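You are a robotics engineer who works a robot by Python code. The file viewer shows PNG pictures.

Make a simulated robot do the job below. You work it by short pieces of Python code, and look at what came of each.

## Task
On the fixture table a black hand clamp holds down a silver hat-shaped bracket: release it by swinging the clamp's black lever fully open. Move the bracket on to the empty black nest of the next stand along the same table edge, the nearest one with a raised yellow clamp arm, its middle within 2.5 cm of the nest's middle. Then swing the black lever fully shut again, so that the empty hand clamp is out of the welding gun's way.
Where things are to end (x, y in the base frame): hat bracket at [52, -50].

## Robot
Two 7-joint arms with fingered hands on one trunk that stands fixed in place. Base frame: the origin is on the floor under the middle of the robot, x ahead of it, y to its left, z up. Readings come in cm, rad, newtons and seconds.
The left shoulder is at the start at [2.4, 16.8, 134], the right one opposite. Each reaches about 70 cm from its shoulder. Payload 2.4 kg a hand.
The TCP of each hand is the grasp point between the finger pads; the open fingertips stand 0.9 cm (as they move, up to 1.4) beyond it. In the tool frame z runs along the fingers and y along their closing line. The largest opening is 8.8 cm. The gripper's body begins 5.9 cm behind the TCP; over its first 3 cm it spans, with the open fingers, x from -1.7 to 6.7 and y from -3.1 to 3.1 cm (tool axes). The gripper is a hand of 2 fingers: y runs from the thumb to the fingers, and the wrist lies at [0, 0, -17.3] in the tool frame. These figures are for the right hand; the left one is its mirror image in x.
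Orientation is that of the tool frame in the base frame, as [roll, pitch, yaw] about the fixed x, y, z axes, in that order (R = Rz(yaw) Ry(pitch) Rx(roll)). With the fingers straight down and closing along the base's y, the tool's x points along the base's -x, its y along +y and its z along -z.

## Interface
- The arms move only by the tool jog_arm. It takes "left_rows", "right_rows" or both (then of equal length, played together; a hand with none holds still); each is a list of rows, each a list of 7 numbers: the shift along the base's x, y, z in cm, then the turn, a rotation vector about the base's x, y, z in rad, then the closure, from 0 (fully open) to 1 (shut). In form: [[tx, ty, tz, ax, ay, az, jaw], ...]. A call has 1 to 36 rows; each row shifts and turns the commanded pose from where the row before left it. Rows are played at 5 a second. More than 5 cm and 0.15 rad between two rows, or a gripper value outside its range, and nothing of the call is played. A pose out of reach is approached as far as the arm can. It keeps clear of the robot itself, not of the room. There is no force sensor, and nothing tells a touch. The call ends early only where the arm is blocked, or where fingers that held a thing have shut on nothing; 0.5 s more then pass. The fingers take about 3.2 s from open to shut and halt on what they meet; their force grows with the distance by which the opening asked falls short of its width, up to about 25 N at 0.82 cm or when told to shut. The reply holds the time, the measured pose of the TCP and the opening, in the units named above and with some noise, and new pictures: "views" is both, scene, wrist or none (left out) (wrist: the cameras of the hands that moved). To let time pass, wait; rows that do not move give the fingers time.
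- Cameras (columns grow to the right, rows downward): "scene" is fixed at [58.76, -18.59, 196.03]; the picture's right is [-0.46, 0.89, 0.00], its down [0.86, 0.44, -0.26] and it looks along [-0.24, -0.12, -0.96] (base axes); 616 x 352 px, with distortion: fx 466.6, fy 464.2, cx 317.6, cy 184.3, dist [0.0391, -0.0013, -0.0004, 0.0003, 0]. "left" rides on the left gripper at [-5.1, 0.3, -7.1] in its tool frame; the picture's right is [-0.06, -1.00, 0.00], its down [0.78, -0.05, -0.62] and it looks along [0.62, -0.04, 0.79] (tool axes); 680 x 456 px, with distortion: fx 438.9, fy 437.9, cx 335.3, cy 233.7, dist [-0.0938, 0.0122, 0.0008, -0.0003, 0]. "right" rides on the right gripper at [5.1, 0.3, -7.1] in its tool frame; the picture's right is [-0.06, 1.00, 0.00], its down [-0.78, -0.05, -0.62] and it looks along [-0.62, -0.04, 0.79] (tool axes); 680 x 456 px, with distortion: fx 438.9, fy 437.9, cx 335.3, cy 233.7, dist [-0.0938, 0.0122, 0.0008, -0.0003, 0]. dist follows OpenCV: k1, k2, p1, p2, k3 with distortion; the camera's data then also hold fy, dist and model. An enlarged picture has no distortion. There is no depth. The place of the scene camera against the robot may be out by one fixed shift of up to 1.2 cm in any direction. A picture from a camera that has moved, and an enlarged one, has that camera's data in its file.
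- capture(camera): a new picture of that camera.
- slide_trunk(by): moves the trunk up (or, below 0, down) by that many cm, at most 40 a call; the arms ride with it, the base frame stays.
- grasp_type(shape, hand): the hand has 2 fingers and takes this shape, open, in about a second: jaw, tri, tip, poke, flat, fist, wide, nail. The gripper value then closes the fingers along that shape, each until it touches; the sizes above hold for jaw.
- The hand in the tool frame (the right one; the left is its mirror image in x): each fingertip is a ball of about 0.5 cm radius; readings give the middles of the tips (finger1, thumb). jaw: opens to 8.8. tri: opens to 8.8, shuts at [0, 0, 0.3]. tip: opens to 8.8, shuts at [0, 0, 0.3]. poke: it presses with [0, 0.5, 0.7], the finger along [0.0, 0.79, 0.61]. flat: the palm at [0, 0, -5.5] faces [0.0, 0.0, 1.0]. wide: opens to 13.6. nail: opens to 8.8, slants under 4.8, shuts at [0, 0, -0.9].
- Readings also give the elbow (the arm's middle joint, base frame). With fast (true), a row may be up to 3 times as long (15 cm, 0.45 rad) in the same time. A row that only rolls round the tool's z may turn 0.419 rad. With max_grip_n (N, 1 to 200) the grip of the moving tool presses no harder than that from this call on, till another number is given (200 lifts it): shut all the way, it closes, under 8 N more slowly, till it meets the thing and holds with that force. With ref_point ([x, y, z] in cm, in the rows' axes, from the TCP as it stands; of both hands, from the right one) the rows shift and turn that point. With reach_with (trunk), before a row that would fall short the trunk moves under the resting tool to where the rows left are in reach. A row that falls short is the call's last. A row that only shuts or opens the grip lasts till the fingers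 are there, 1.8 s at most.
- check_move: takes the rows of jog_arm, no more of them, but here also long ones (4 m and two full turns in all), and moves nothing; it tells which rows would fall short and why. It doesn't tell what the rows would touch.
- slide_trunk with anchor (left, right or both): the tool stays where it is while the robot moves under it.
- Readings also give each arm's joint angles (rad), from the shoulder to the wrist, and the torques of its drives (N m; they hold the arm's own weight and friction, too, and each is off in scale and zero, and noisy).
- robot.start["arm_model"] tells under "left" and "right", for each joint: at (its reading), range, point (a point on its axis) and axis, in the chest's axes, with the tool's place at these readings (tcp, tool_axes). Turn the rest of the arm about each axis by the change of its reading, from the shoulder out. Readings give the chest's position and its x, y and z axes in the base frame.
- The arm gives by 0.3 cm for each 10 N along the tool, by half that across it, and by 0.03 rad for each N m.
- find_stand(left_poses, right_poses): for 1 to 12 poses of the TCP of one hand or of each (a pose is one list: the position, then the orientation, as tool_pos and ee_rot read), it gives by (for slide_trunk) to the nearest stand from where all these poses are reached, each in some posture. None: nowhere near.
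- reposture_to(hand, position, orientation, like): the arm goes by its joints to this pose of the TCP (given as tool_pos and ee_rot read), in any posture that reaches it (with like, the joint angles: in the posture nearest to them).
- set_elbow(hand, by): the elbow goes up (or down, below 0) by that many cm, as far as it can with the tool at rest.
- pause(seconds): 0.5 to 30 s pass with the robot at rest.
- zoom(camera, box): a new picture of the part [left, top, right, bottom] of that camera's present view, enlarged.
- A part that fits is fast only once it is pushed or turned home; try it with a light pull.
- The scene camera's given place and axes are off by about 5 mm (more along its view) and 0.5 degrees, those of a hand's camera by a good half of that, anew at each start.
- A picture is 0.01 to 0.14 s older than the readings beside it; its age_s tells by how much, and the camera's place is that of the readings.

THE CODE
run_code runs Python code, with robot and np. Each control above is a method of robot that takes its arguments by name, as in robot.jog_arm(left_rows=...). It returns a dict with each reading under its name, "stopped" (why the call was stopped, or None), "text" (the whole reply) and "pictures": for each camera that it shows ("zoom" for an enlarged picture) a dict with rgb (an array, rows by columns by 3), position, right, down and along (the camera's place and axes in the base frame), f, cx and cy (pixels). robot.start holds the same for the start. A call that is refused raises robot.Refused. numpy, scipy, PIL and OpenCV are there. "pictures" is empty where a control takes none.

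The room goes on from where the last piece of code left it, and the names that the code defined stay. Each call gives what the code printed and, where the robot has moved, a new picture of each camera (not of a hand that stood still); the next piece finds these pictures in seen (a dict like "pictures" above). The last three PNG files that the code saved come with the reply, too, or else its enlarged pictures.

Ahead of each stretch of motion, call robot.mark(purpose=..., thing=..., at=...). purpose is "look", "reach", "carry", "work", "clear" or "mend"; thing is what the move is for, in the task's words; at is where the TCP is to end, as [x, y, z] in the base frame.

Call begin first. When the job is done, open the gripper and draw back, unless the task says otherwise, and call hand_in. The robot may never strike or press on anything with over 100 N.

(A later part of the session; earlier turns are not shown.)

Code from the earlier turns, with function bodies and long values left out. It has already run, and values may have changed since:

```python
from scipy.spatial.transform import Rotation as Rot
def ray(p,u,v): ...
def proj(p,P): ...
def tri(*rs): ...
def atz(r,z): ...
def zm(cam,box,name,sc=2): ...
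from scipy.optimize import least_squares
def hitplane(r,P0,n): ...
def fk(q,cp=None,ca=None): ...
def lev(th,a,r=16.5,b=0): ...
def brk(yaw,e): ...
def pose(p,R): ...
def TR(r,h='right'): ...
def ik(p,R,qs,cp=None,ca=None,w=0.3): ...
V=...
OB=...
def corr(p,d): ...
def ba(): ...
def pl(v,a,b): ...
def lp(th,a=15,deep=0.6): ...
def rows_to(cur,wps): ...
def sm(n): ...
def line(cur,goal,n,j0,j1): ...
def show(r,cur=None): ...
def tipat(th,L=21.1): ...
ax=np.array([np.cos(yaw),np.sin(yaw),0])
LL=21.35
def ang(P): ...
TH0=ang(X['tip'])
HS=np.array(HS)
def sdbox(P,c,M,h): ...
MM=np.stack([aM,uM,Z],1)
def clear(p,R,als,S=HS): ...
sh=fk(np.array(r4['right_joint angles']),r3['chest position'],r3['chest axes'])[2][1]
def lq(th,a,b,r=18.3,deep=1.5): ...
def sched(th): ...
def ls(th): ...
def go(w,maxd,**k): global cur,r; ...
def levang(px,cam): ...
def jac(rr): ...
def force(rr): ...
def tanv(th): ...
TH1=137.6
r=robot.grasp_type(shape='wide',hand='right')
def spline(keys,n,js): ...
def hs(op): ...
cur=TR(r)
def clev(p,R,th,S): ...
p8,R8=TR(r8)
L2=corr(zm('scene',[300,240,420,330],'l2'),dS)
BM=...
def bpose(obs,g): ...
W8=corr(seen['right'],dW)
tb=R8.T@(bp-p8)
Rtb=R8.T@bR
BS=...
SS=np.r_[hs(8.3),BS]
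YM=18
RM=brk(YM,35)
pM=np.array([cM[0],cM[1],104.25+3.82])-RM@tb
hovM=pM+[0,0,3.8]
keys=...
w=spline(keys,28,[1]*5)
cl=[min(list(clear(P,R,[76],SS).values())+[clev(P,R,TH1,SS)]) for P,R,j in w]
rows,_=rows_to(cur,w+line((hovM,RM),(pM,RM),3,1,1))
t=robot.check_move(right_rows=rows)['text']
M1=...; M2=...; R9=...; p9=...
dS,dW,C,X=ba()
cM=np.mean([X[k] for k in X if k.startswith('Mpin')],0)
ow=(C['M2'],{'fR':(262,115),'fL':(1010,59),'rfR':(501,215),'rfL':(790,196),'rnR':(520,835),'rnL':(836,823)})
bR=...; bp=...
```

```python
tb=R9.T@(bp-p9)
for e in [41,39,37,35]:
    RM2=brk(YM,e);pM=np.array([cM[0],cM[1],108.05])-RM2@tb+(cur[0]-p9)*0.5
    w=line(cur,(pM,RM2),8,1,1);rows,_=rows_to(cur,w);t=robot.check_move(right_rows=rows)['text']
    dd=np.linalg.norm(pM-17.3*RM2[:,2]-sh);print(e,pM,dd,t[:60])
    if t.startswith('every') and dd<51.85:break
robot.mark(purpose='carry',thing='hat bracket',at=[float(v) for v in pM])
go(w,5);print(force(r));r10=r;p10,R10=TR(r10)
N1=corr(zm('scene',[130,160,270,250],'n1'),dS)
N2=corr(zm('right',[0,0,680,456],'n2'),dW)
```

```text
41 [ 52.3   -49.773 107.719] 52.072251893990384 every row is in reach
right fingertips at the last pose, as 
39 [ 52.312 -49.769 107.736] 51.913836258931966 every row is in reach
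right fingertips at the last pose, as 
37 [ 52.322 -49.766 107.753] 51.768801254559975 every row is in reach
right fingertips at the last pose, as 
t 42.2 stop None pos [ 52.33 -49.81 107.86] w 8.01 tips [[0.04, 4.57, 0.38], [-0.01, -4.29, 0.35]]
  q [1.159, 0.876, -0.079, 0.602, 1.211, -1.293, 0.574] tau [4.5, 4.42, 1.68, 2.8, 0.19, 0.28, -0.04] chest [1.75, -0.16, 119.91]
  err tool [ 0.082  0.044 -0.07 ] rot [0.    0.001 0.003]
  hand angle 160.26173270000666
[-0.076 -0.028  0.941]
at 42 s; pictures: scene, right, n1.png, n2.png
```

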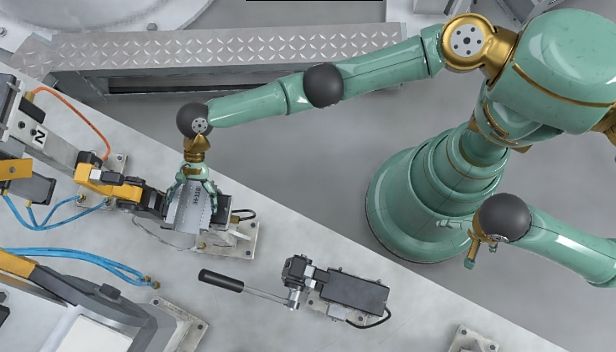

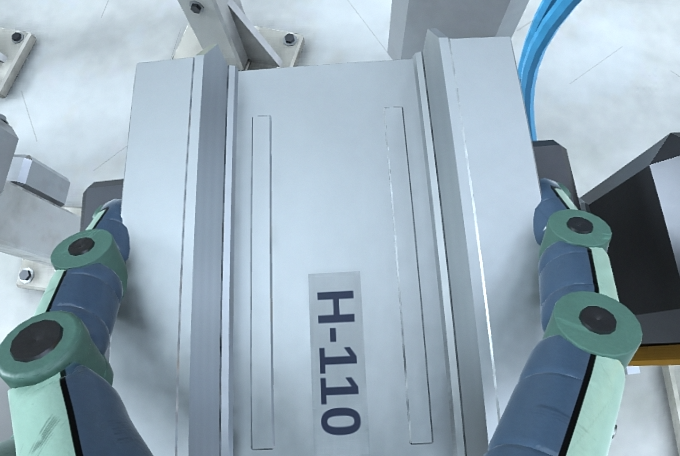

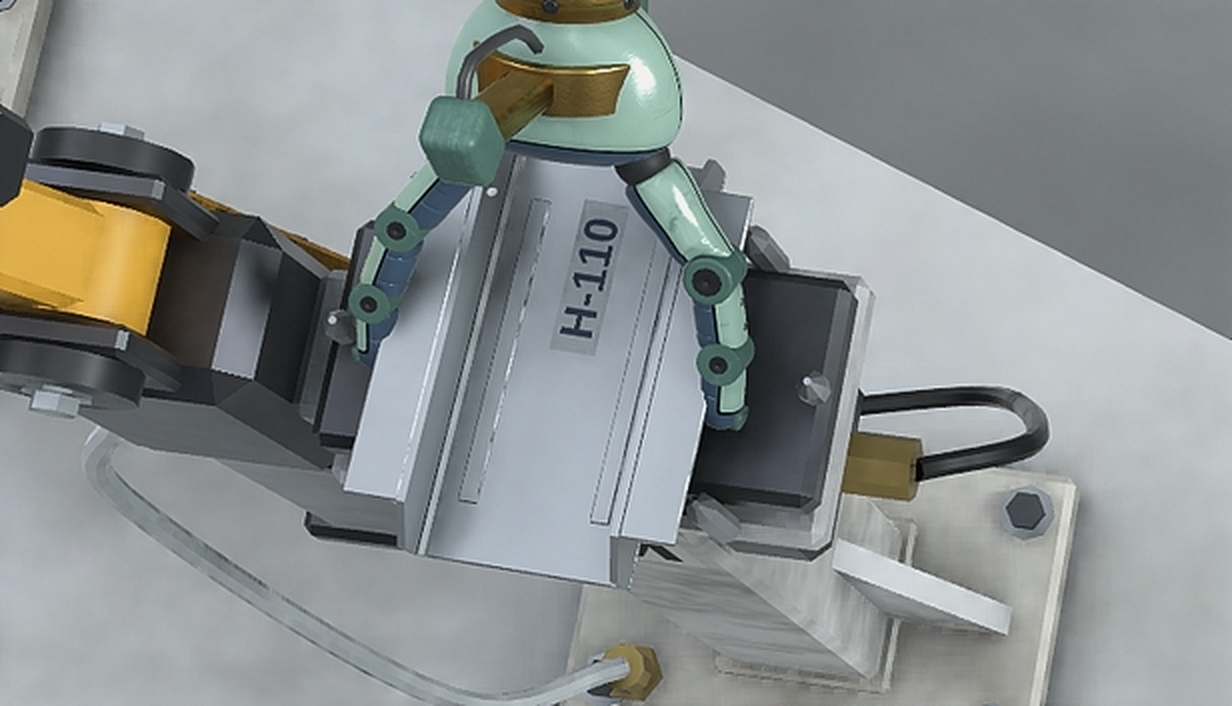

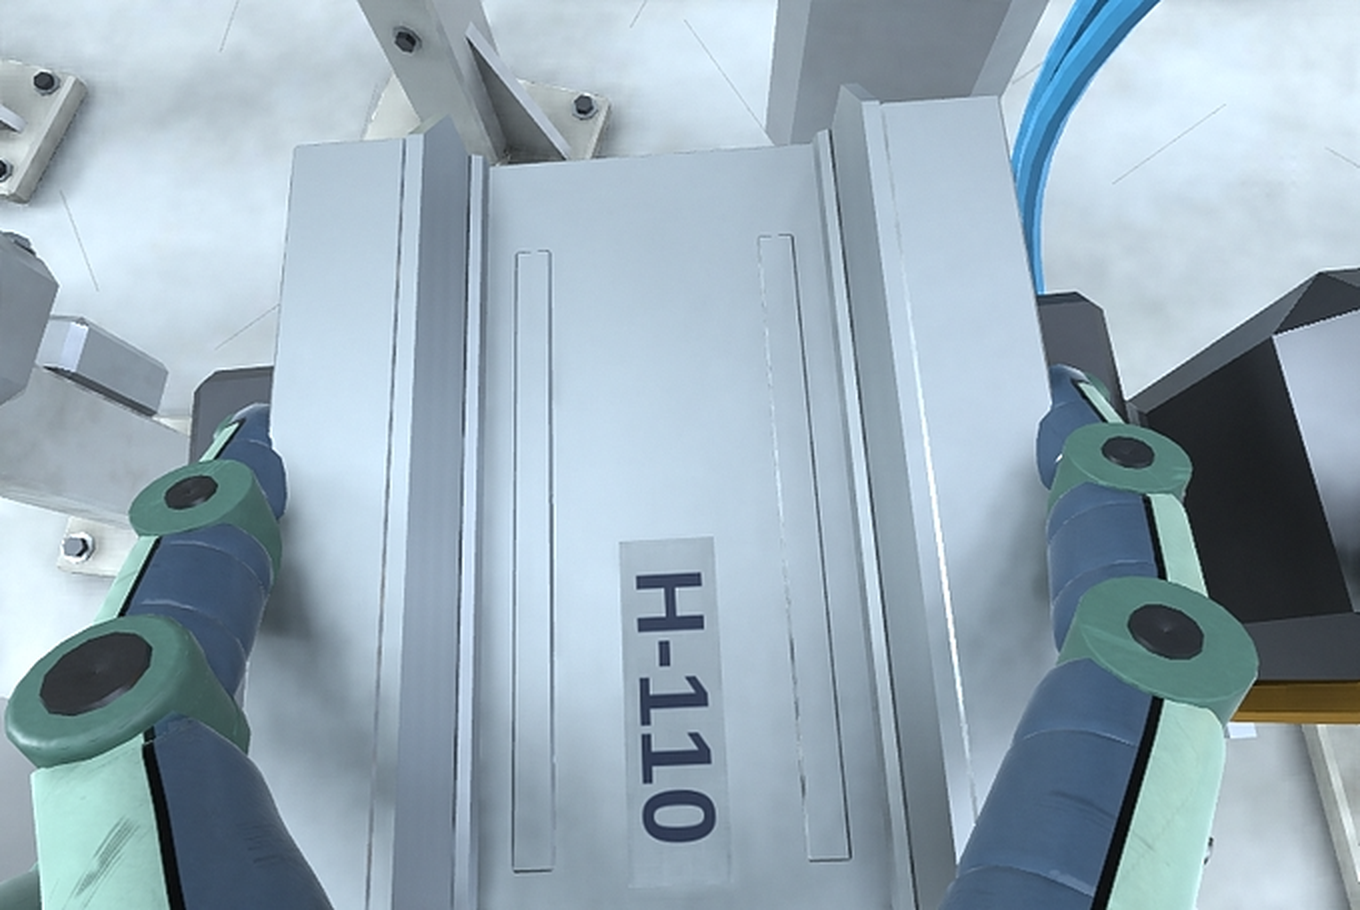

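```python
ow=(N2,{'fR':(295,147),'fL':(999,96),'rfR':(516,253),'rfL':(792,235),'rnR':(514,872),'rnL':(851,859)})
bp,bR=bpose([ow,(N1,{'fL':(344,489),'fR':(683,543),'nR':(753,198)})],p10)
print('offset',MM.T@(bp-cM))
def cbr(p,R,S):
    P=p+S[:,:3]@R.T;return round(float((sdbox(P,bp-[0,0,1.1],bR,np.array([5.5,4.17,1.1]))-S[:,3]).min()),1)
RG=18;DEEP=1.7
def ls(th,deep=DEEP): return lq(th,np.interp(th,[56,105,138],[17,15,13]),np.interp(th,[56,100,138],[0,0,16]),RG,deep)
up=(cur[0]+[-1.2,0.3,4.8],cur[1])
keys=[cur,up,(np.array([53,-42.5,116]),lq(115,22,12)[1]),ls(TH1,-3.8)]
w=spline(keys,16,[0.31,0.33,0.55,0.67])
ok=abs(Rot.from_matrix(bR).as_euler('xyz')[1])<0.06
for i,(P,R,j) in enumerate(w):
    S=hs(13.6*(1-j));c=clear(P,R,[76],S);cl=clev(P,R,TH1,S);cb=cbr(P,R,S);print(P.round(1),round(j,2),c,cl,cb)
    ok&=(i<4 or min(list(c.values())+[cb])>1.5) and cl>1
rows,_=rows_to(cur,w+[(*ls(TH1),.67)]+[(*ls(t),.67) for t in np.arange(130,45,-8)]);t=robot.check_move(right_rows=rows)['text'];print(t,ok)
for th,al in [(137,76),(120,50),(105,30),(80,6),(56,0),(50,0),(47,0)]:print(th,clear(*ls(th),[al]),cbr(*ls(th),HS))
```

```text
bracket [ 51.904 -49.979 108.051] [-0.321 -0.637 18.073] rms 2.1
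offset [ 0.017 -0.109  0.924]
[ 52.2 -49.8 108.1] 0.31 {'M': 0.0, 'house': 15.1, 'arm': 15.0} 12.0 0.3
[ 52.  -49.8 109.1] 0.32 {'M': 1.0, 'house': 15.2, 'arm': 15.2} 12.0 0.5
[ 51.6 -49.8 110.5] 0.32 {'M': 2.4, 'house': 15.3, 'arm': 15.5} 11.9 1.6
[ 51.2 -49.6 112.2] 0.33 {'M': 4.1, 'house': 15.6, 'arm': 15.8} 11.9 3.3
[ 50.9 -48.9 113.8] 0.36 {'M': 5.7, 'house': 15.7, 'arm': 15.8} 11.8 4.8
[ 50.9 -47.8 115.1] 0.4 {'M': 6.7, 'house': 15.4, 'arm': 15.2} 11.3 5.8
[ 51.2 -46.3 115.9] 0.45 {'M': 7.1, 'house': 14.9, 'arm': 14.1} 10.5 6.2
[ 51.9 -44.6 116.2] 0.49 {'M': 7.0, 'house': 14.3, 'arm': 12.9} 9.5 6.2
[ 52.7 -42.9 116.1] 0.54 {'M': 6.6, 'house': 13.6, 'arm': 11.7} 8.4 5.8
[ 53.8 -41.5 115.7] 0.57 {'M': 6.0, 'house': 12.8, 'arm': 10.7} 7.2 5.2
[ 55.  -40.4 115.1] 0.6 {'M': 5.4, 'house': 12.1, 'arm': 10.0} 6.1 4.6
[ 56.1 -39.5 114.4] 0.62 {'M': 5.1, 'house': 11.4, 'arm': 9.5} 5.0 4.2
[ 57.1 -38.8 113.7] 0.64 {'M': 4.9, 'house': 10.5, 'arm': 9.1} 4.0 4.3
[ 57.9 -38.4 113.2] 0.66 {'M': 4.9, 'house': 9.7, 'arm': 8.9} 3.2 4.5
[ 58.4 -38.  112.9] 0.67 {'M': 4.9, 'house': 9.3, 'arm': 8.6} 2.8 4.7
[ 58.6 -37.9 112.8] 0.67 {'M': 5.0, 'house': 9.1, 'arm': 8.4} 2.6 4.8
every row is in reach
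right fingertips at the last pose, as now bent (base frame): [[60.6, -16.3, 115.5], [59.4, -9.6, 109.8]] True
137 {'M': 5.3, 'house': 8.2, 'arm': 7.6} 5.1
120 {'M': 9.5, 'house': 7.0, 'arm': 6.7} 10.1
105 {'M': 13.4, 'house': 7.0, 'arm': 6.1} 14.4
80 {'M': 20.3, 'house': 7.3, 'arm': 5.5} 21.6
56 {'M': 26.1, 'house': 8.1, 'arm': 3.3} 27.9
50 {'M': 27.2, 'house': 8.7, 'arm': 2.2} 29.3
47 {'M': 27.8, 'house': 9.0, 'arm': 1.6} 29.9
at 42 s; pictures: scene
```

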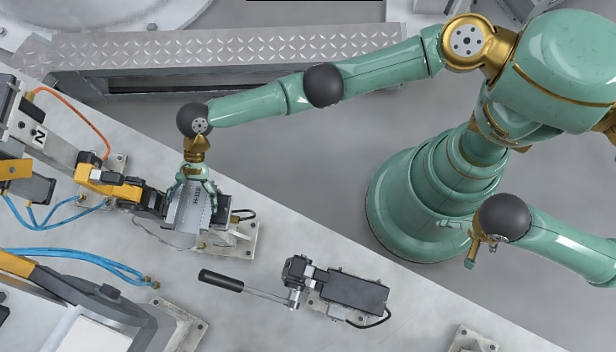

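```python
up=(cur[0]+[-0.8,0.2,3.5],cur[1])
robot.mark(purpose='clear',thing='hat bracket',at=[float(v) for v in up[0]])
go([(*cur,0.31)]+line(cur,up,4,0.31,0.31),4.5,max_grip_n=200)
robot.mark(purpose='reach',thing="the clamp's black lever",at=[float(v) for v in ls(TH1)[0]])
keys=[cur,(np.array([53,-42.8,115]),lq(115,22,12)[1]),ls(TH1,-3.8),ls(TH1,-1),ls(TH1)]
w=spline(keys,16,[0.31,0.52,0.64,0.66,0.68])
m=[]
for P,R,j in w:
    S=hs(13.6*(1-j));m.append((min(clear(P,R,[76],S).values()),clev(P,R,TH1,S),cbr(P,R,S)))
m=np.array(m);print(m.min(0))
if m[:,0].min()>2 and m[:,1].min()>0.5 and m[:,2].min()>1.5 and r['right_width']>9:
    go(w,22)
    O1=corr(zm('scene',[130,165,330,315],'o1'),dS)
```

```text
t 44.2 stop None pos [ 51.4  -49.55 111.24] w 9.1 tips [[0.07, 5.22, 0.16], [0.0, -5.18, 0.1]]
  q [1.162, 0.913, -0.075, 0.724, 1.203, -1.367, 0.679] tau [4.72, 3.95, 1.37, 2.82, 0.14, 0.1, 0.03] chest [1.72, -0.14, 119.91]
  err tool [-0.077 -0.053 -0.081] rot [0.001 0.001 0.004]
  hand angle 153.00726002706483
[3.3 0.8 2.4]
t 47.7 stop None pos [ 63.73 -36.87 111.02] w 4.3 tips [[0.06, 2.71, 0.4], [0.0, -2.71, 0.3]]
  q [1.089, 0.534, -0.024, 0.866, 0.937, -0.88, 1.806] tau [6.1, 2.71, 1.25, 3.46, 0.06, 0.26, 0.01] chest [1.93, -0.15, 120.01]
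  err tool [-0.065 -0.3   -0.003] rot [ 0.003 -0.002 -0.001]
  hand angle 138.116255774316
at 48 s; pictures: scene, right, o1.png
```

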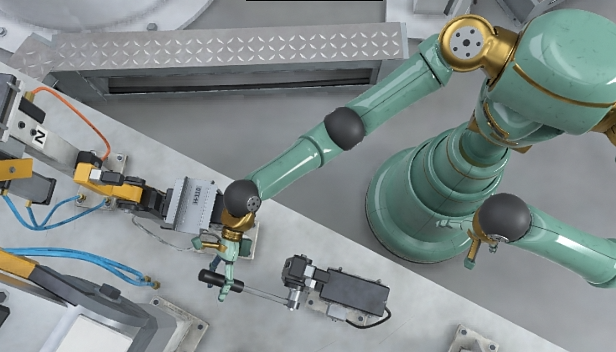

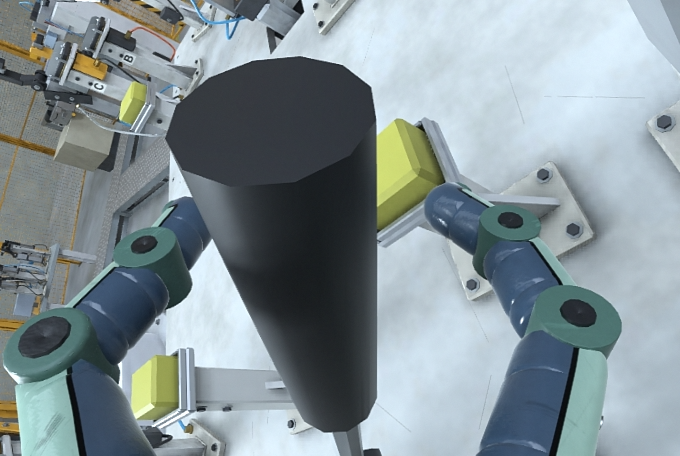

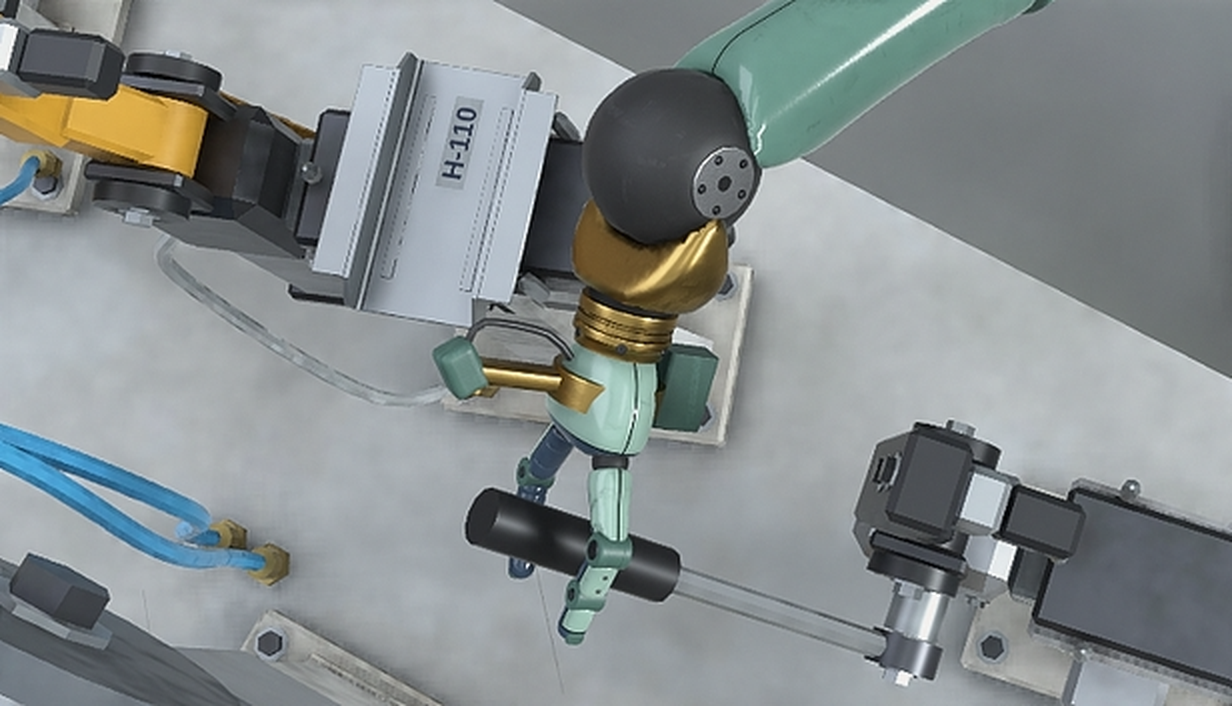

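```python
robot.mark(purpose='work',thing="swing the black lever fully shut",at=[float(v) for v in ls(53)[0]])
JC=0.89
thc=53.5
go([(*cur,JC)]+[(*ls(t),JC) for t in TH1+(thc-TH1)*sm(22)],29)
F=force(r);print('F',F,'tan',F@tanv(57),'ax',F@ax)
P1=zm('scene',[280,250,400,335],'p1')
for th in [TH0,58,60,62,64]:print(th,proj(C['A1'],tipat(th,LL)))
```

```text
t 53.2 stop None pos [ 59.76 -13.73 113.32] w 1.6 tips [[-0.01, 1.26, 0.26], [-0.04, -1.37, 0.36]]
  q [0.955, 0.424, -0.623, 1.649, 0.063, -1.063, 1.62] tau [5.1, -1.91, 0.54, 3.7, 0.47, 0.83, 0.02] chest [1.85, -0.19, 120.0]
  err tool [-0.011 -0.027  0.107] rot [ 0.001 -0.003  0.002]
  hand angle 53.40999420755746
F [-2.577  6.181 -0.476] tan -5.737264139765933 ax -1.4762913697994586
56.54828594569436 [[734.039 618.987]]
58 [[712.827 612.115]]
60 [[682.738 602.364]]
62 [[651.692 592.298]]
64 [[619.745 581.935]]
at 53 s; pictures: scene, right, p1.png
```

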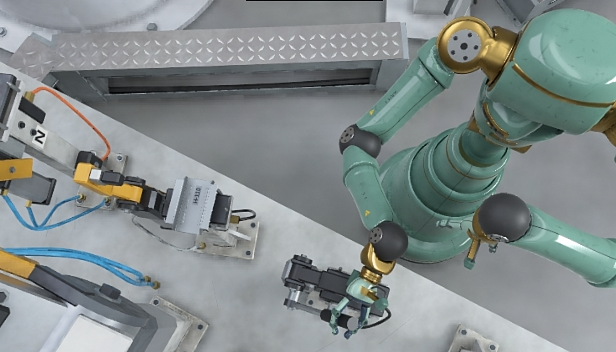

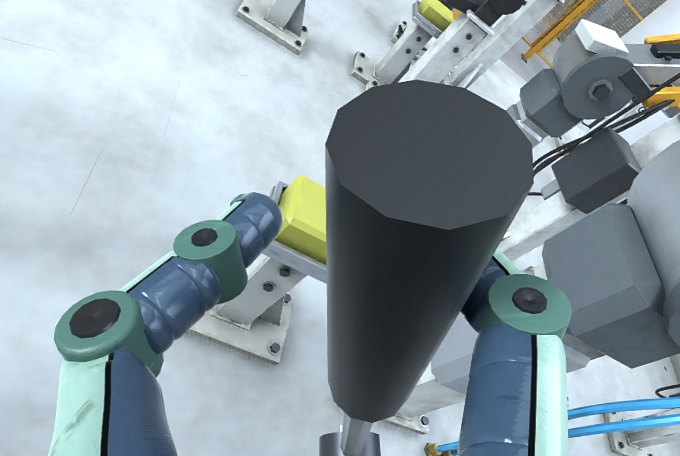

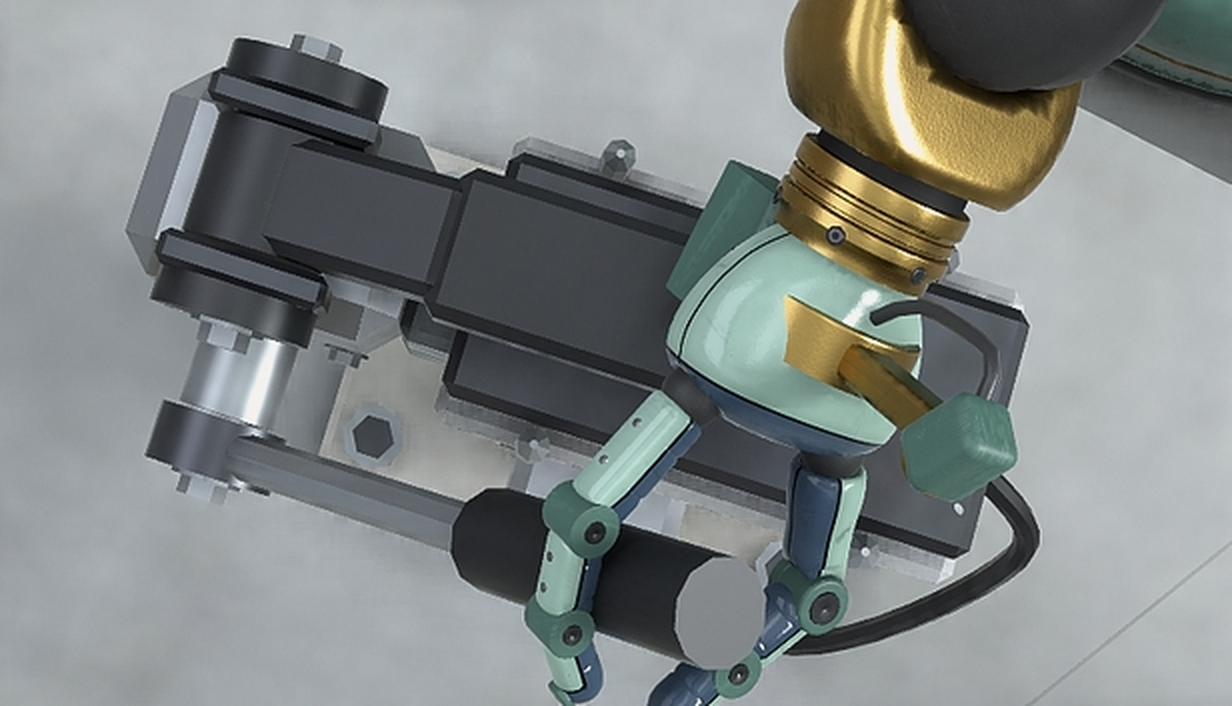

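```python
go([(*ls(t),JC) for t in thc-3.0*sm(3)],1.5);thc-=3
F=force(r);print('F',F,'tan',F@tanv(57),'ax',F@ax)
P2=zm('scene',[280,250,400,335],'p2')
```

```text
t 54.3 stop None pos [ 59.68 -13.42 112.98] w 1.77 tips [[0.01, 1.81, 0.39], [-0.04, -1.37, 0.36]]
  q [0.949, 0.417, -0.646, 1.655, 0.023, -1.065, 1.606] tau [3.97, -3.95, -1.54, 4.23, 0.93, 1.08, -0.04] chest [1.73, -0.42, 120.01]
  err tool [-0.094  0.425  0.105] rot [0.005 0.    0.005]
  hand angle 51.897341416034905
F [-3.44  10.263 -2.322] tan -10.239597390492499 ax -1.6242676353625738
at 54 s; pictures: scene, right, p2.png
```

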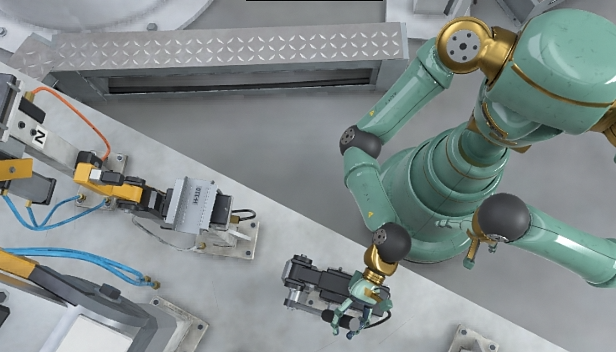

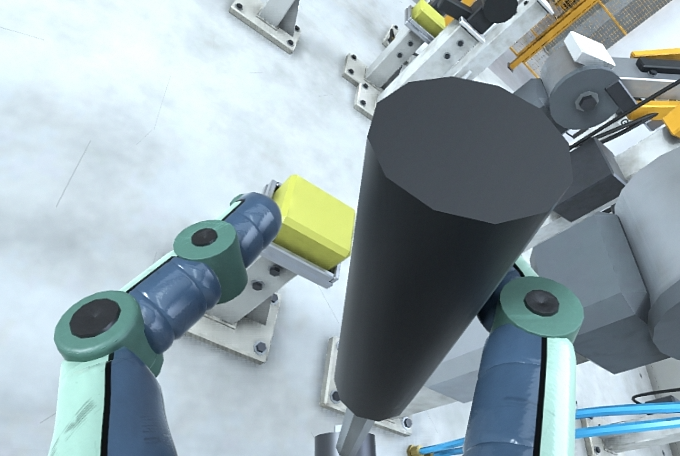

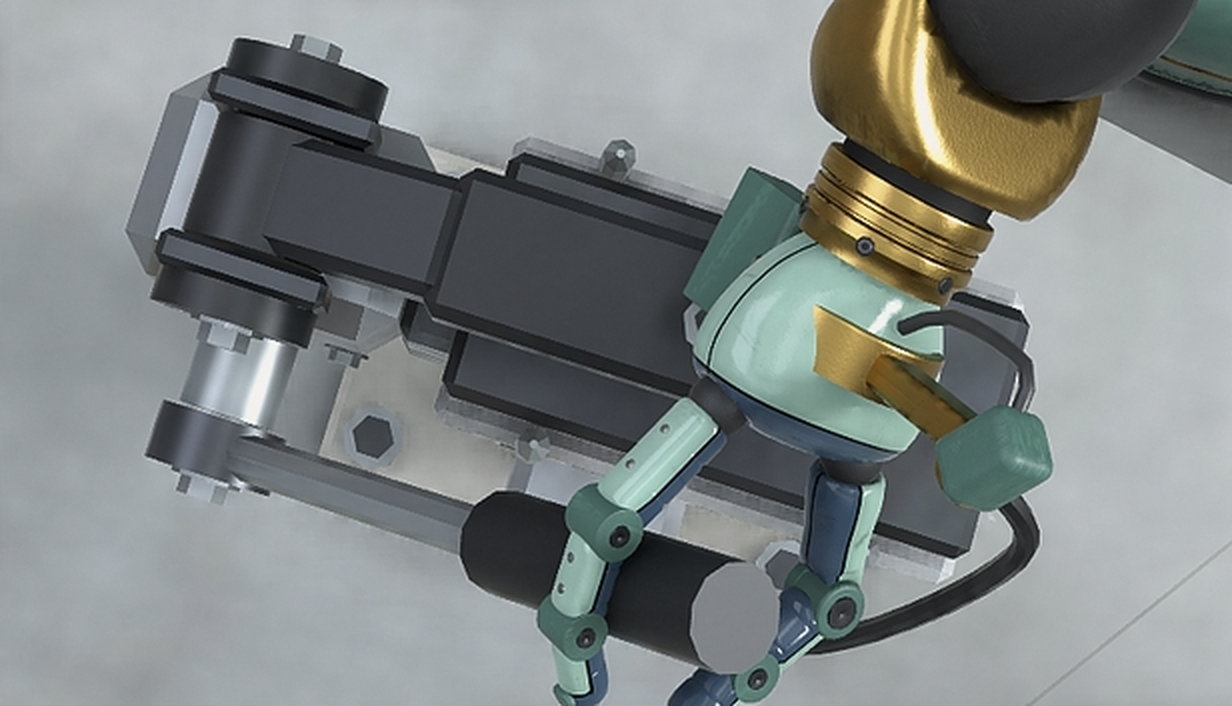

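```python
c0=ls(TH0);fin=(c0[0]-14*c0[1][:,2]+[0,-4,3],c0[1])
robot.mark(purpose='clear',thing="the clamp's black lever",at=[float(v) for v in fin[0]])
w=line(cur,c0,5,JC-0.05,0.58)+spline([c0,ls(TH0,-1),ls(TH0,-3.5),fin],11,[0.56,0.48,0.42,0.35])
print([ (clev(P,R,TH0,hs(13.6*(1-j))),clear(P,R,[0],hs(13.6*(1-j)))['arm']) for P,R,j in w[4:]])
rows,_=rows_to(cur,w);t=robot.check_move(right_rows=rows)['text'];print(t)
if t.startswith('every'):
    go(w,20)
    Q1=zm('scene',[280,250,400,335],'q1')
    Q2=corr(zm('scene',[130,160,270,250],'q2'),dS)
```

```text
[(1.3, 3.4), (1.5, 3.4), (2.0, 3.6), (2.4, 3.2), (3.4, 2.9), (4.5, 3.1), (5.7, 4.0), (6.9, 5.0), (8.2, 6.4), (9.3, 7.6), (10.1, 8.5), (10.4, 8.8)]
every row is in reach
right fingertips at the last pose, as now bent (base frame): [[46.9, -20.0, 121.2], [46.4, -17.4, 119.5]]
t 58.4 stop None pos [ 46.27 -18.38 120.37] w 8.8 tips [[0.03, 4.98, 0.42], [0.03, -5.03, 0.26]]
  q [0.838, 0.71, -0.372, 2.302, 0.349, -1.494, 1.662] tau [3.91, 3.16, 2.87, 0.39, -0.09, 0.3, 0.02] chest [1.81, -0.07, 120.11]
  err tool [ 0.167 -0.124  0.042] rot [ 0.005 -0.002  0.001]
  hand angle 68.86046961827458
at 58 s; pictures: scene, right, q1.png, q2.png
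```

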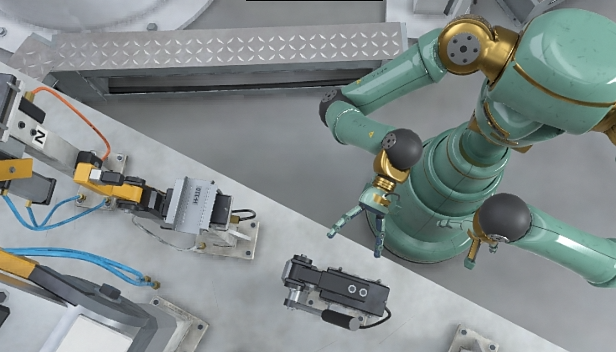

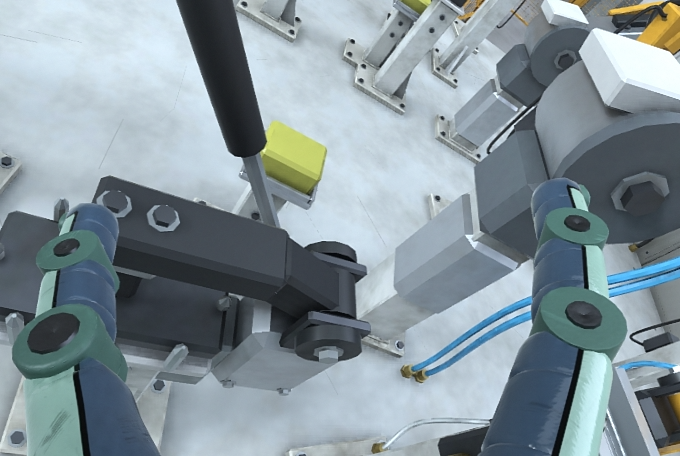

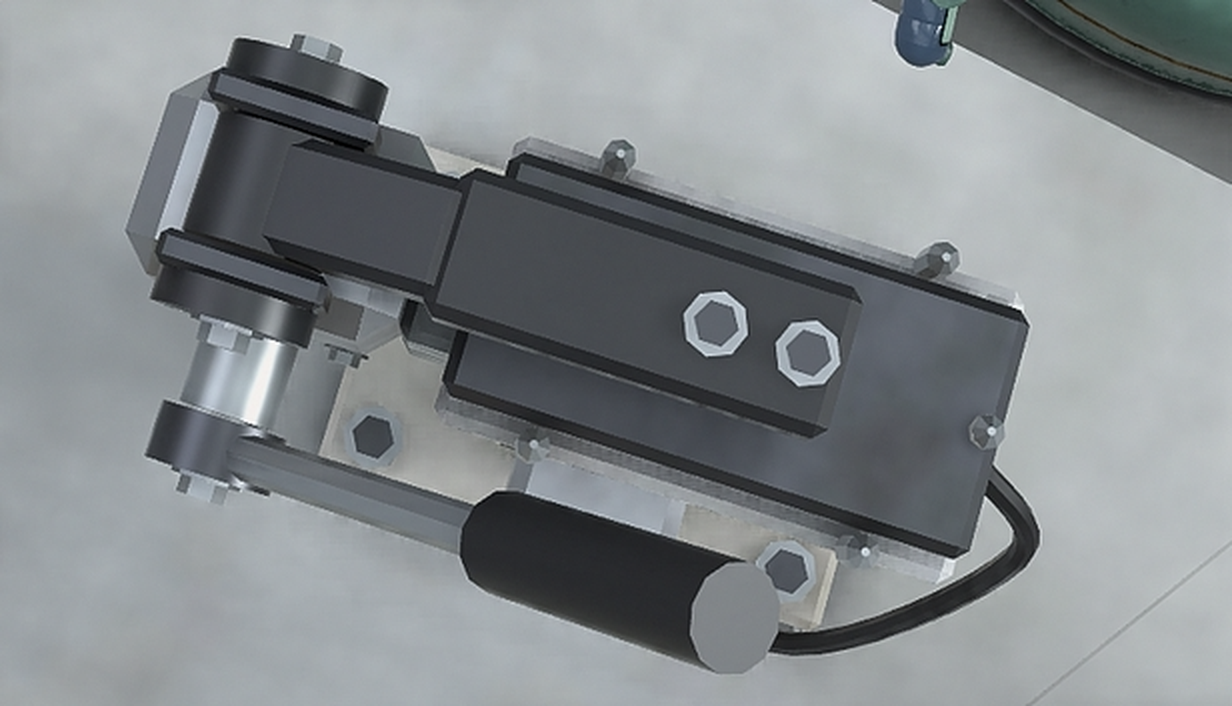

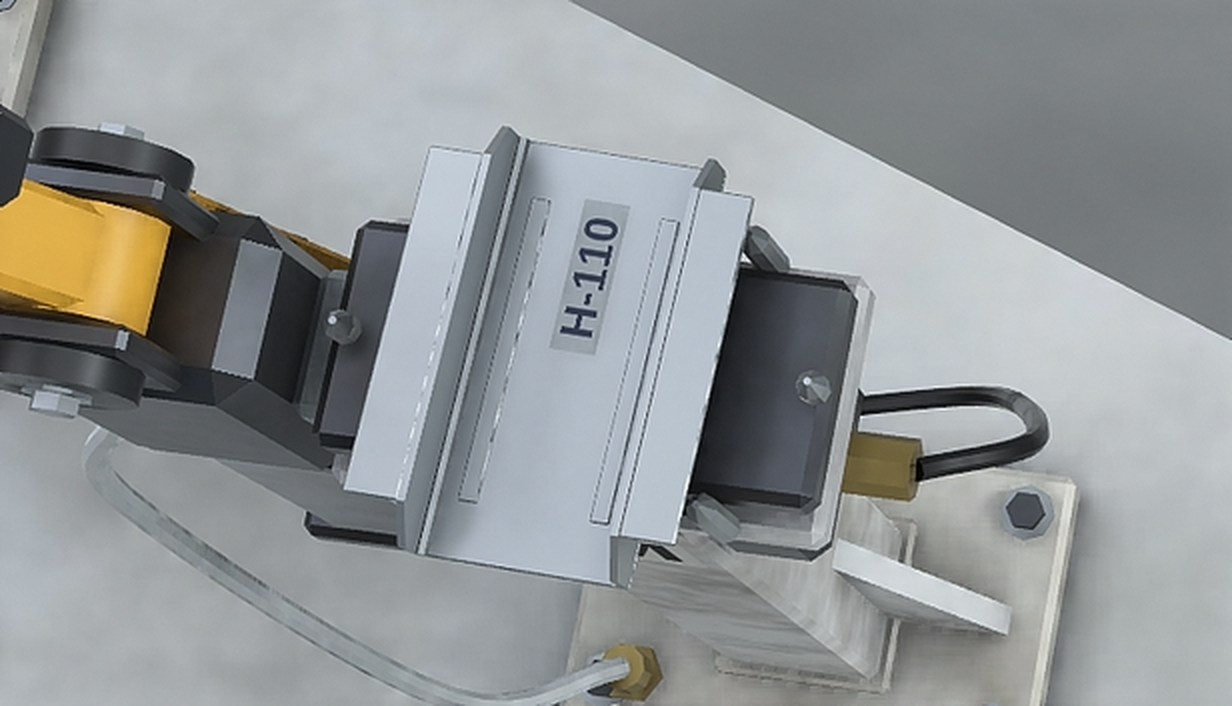

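```python
c=np.mean([atz(ray(Q2,*px),108.06) for px in [(430,147),(753,198),(344,489),(683,543)]],0);print(c,np.linalg.norm((c-cM)[:2]))
```

```text
[ 51.92  -49.953 108.06 ] 0.09897205823263018
at 58 s; pictures: none, as the robot has not moved
```

Request:
hand_in()

```text
Handed in.
```

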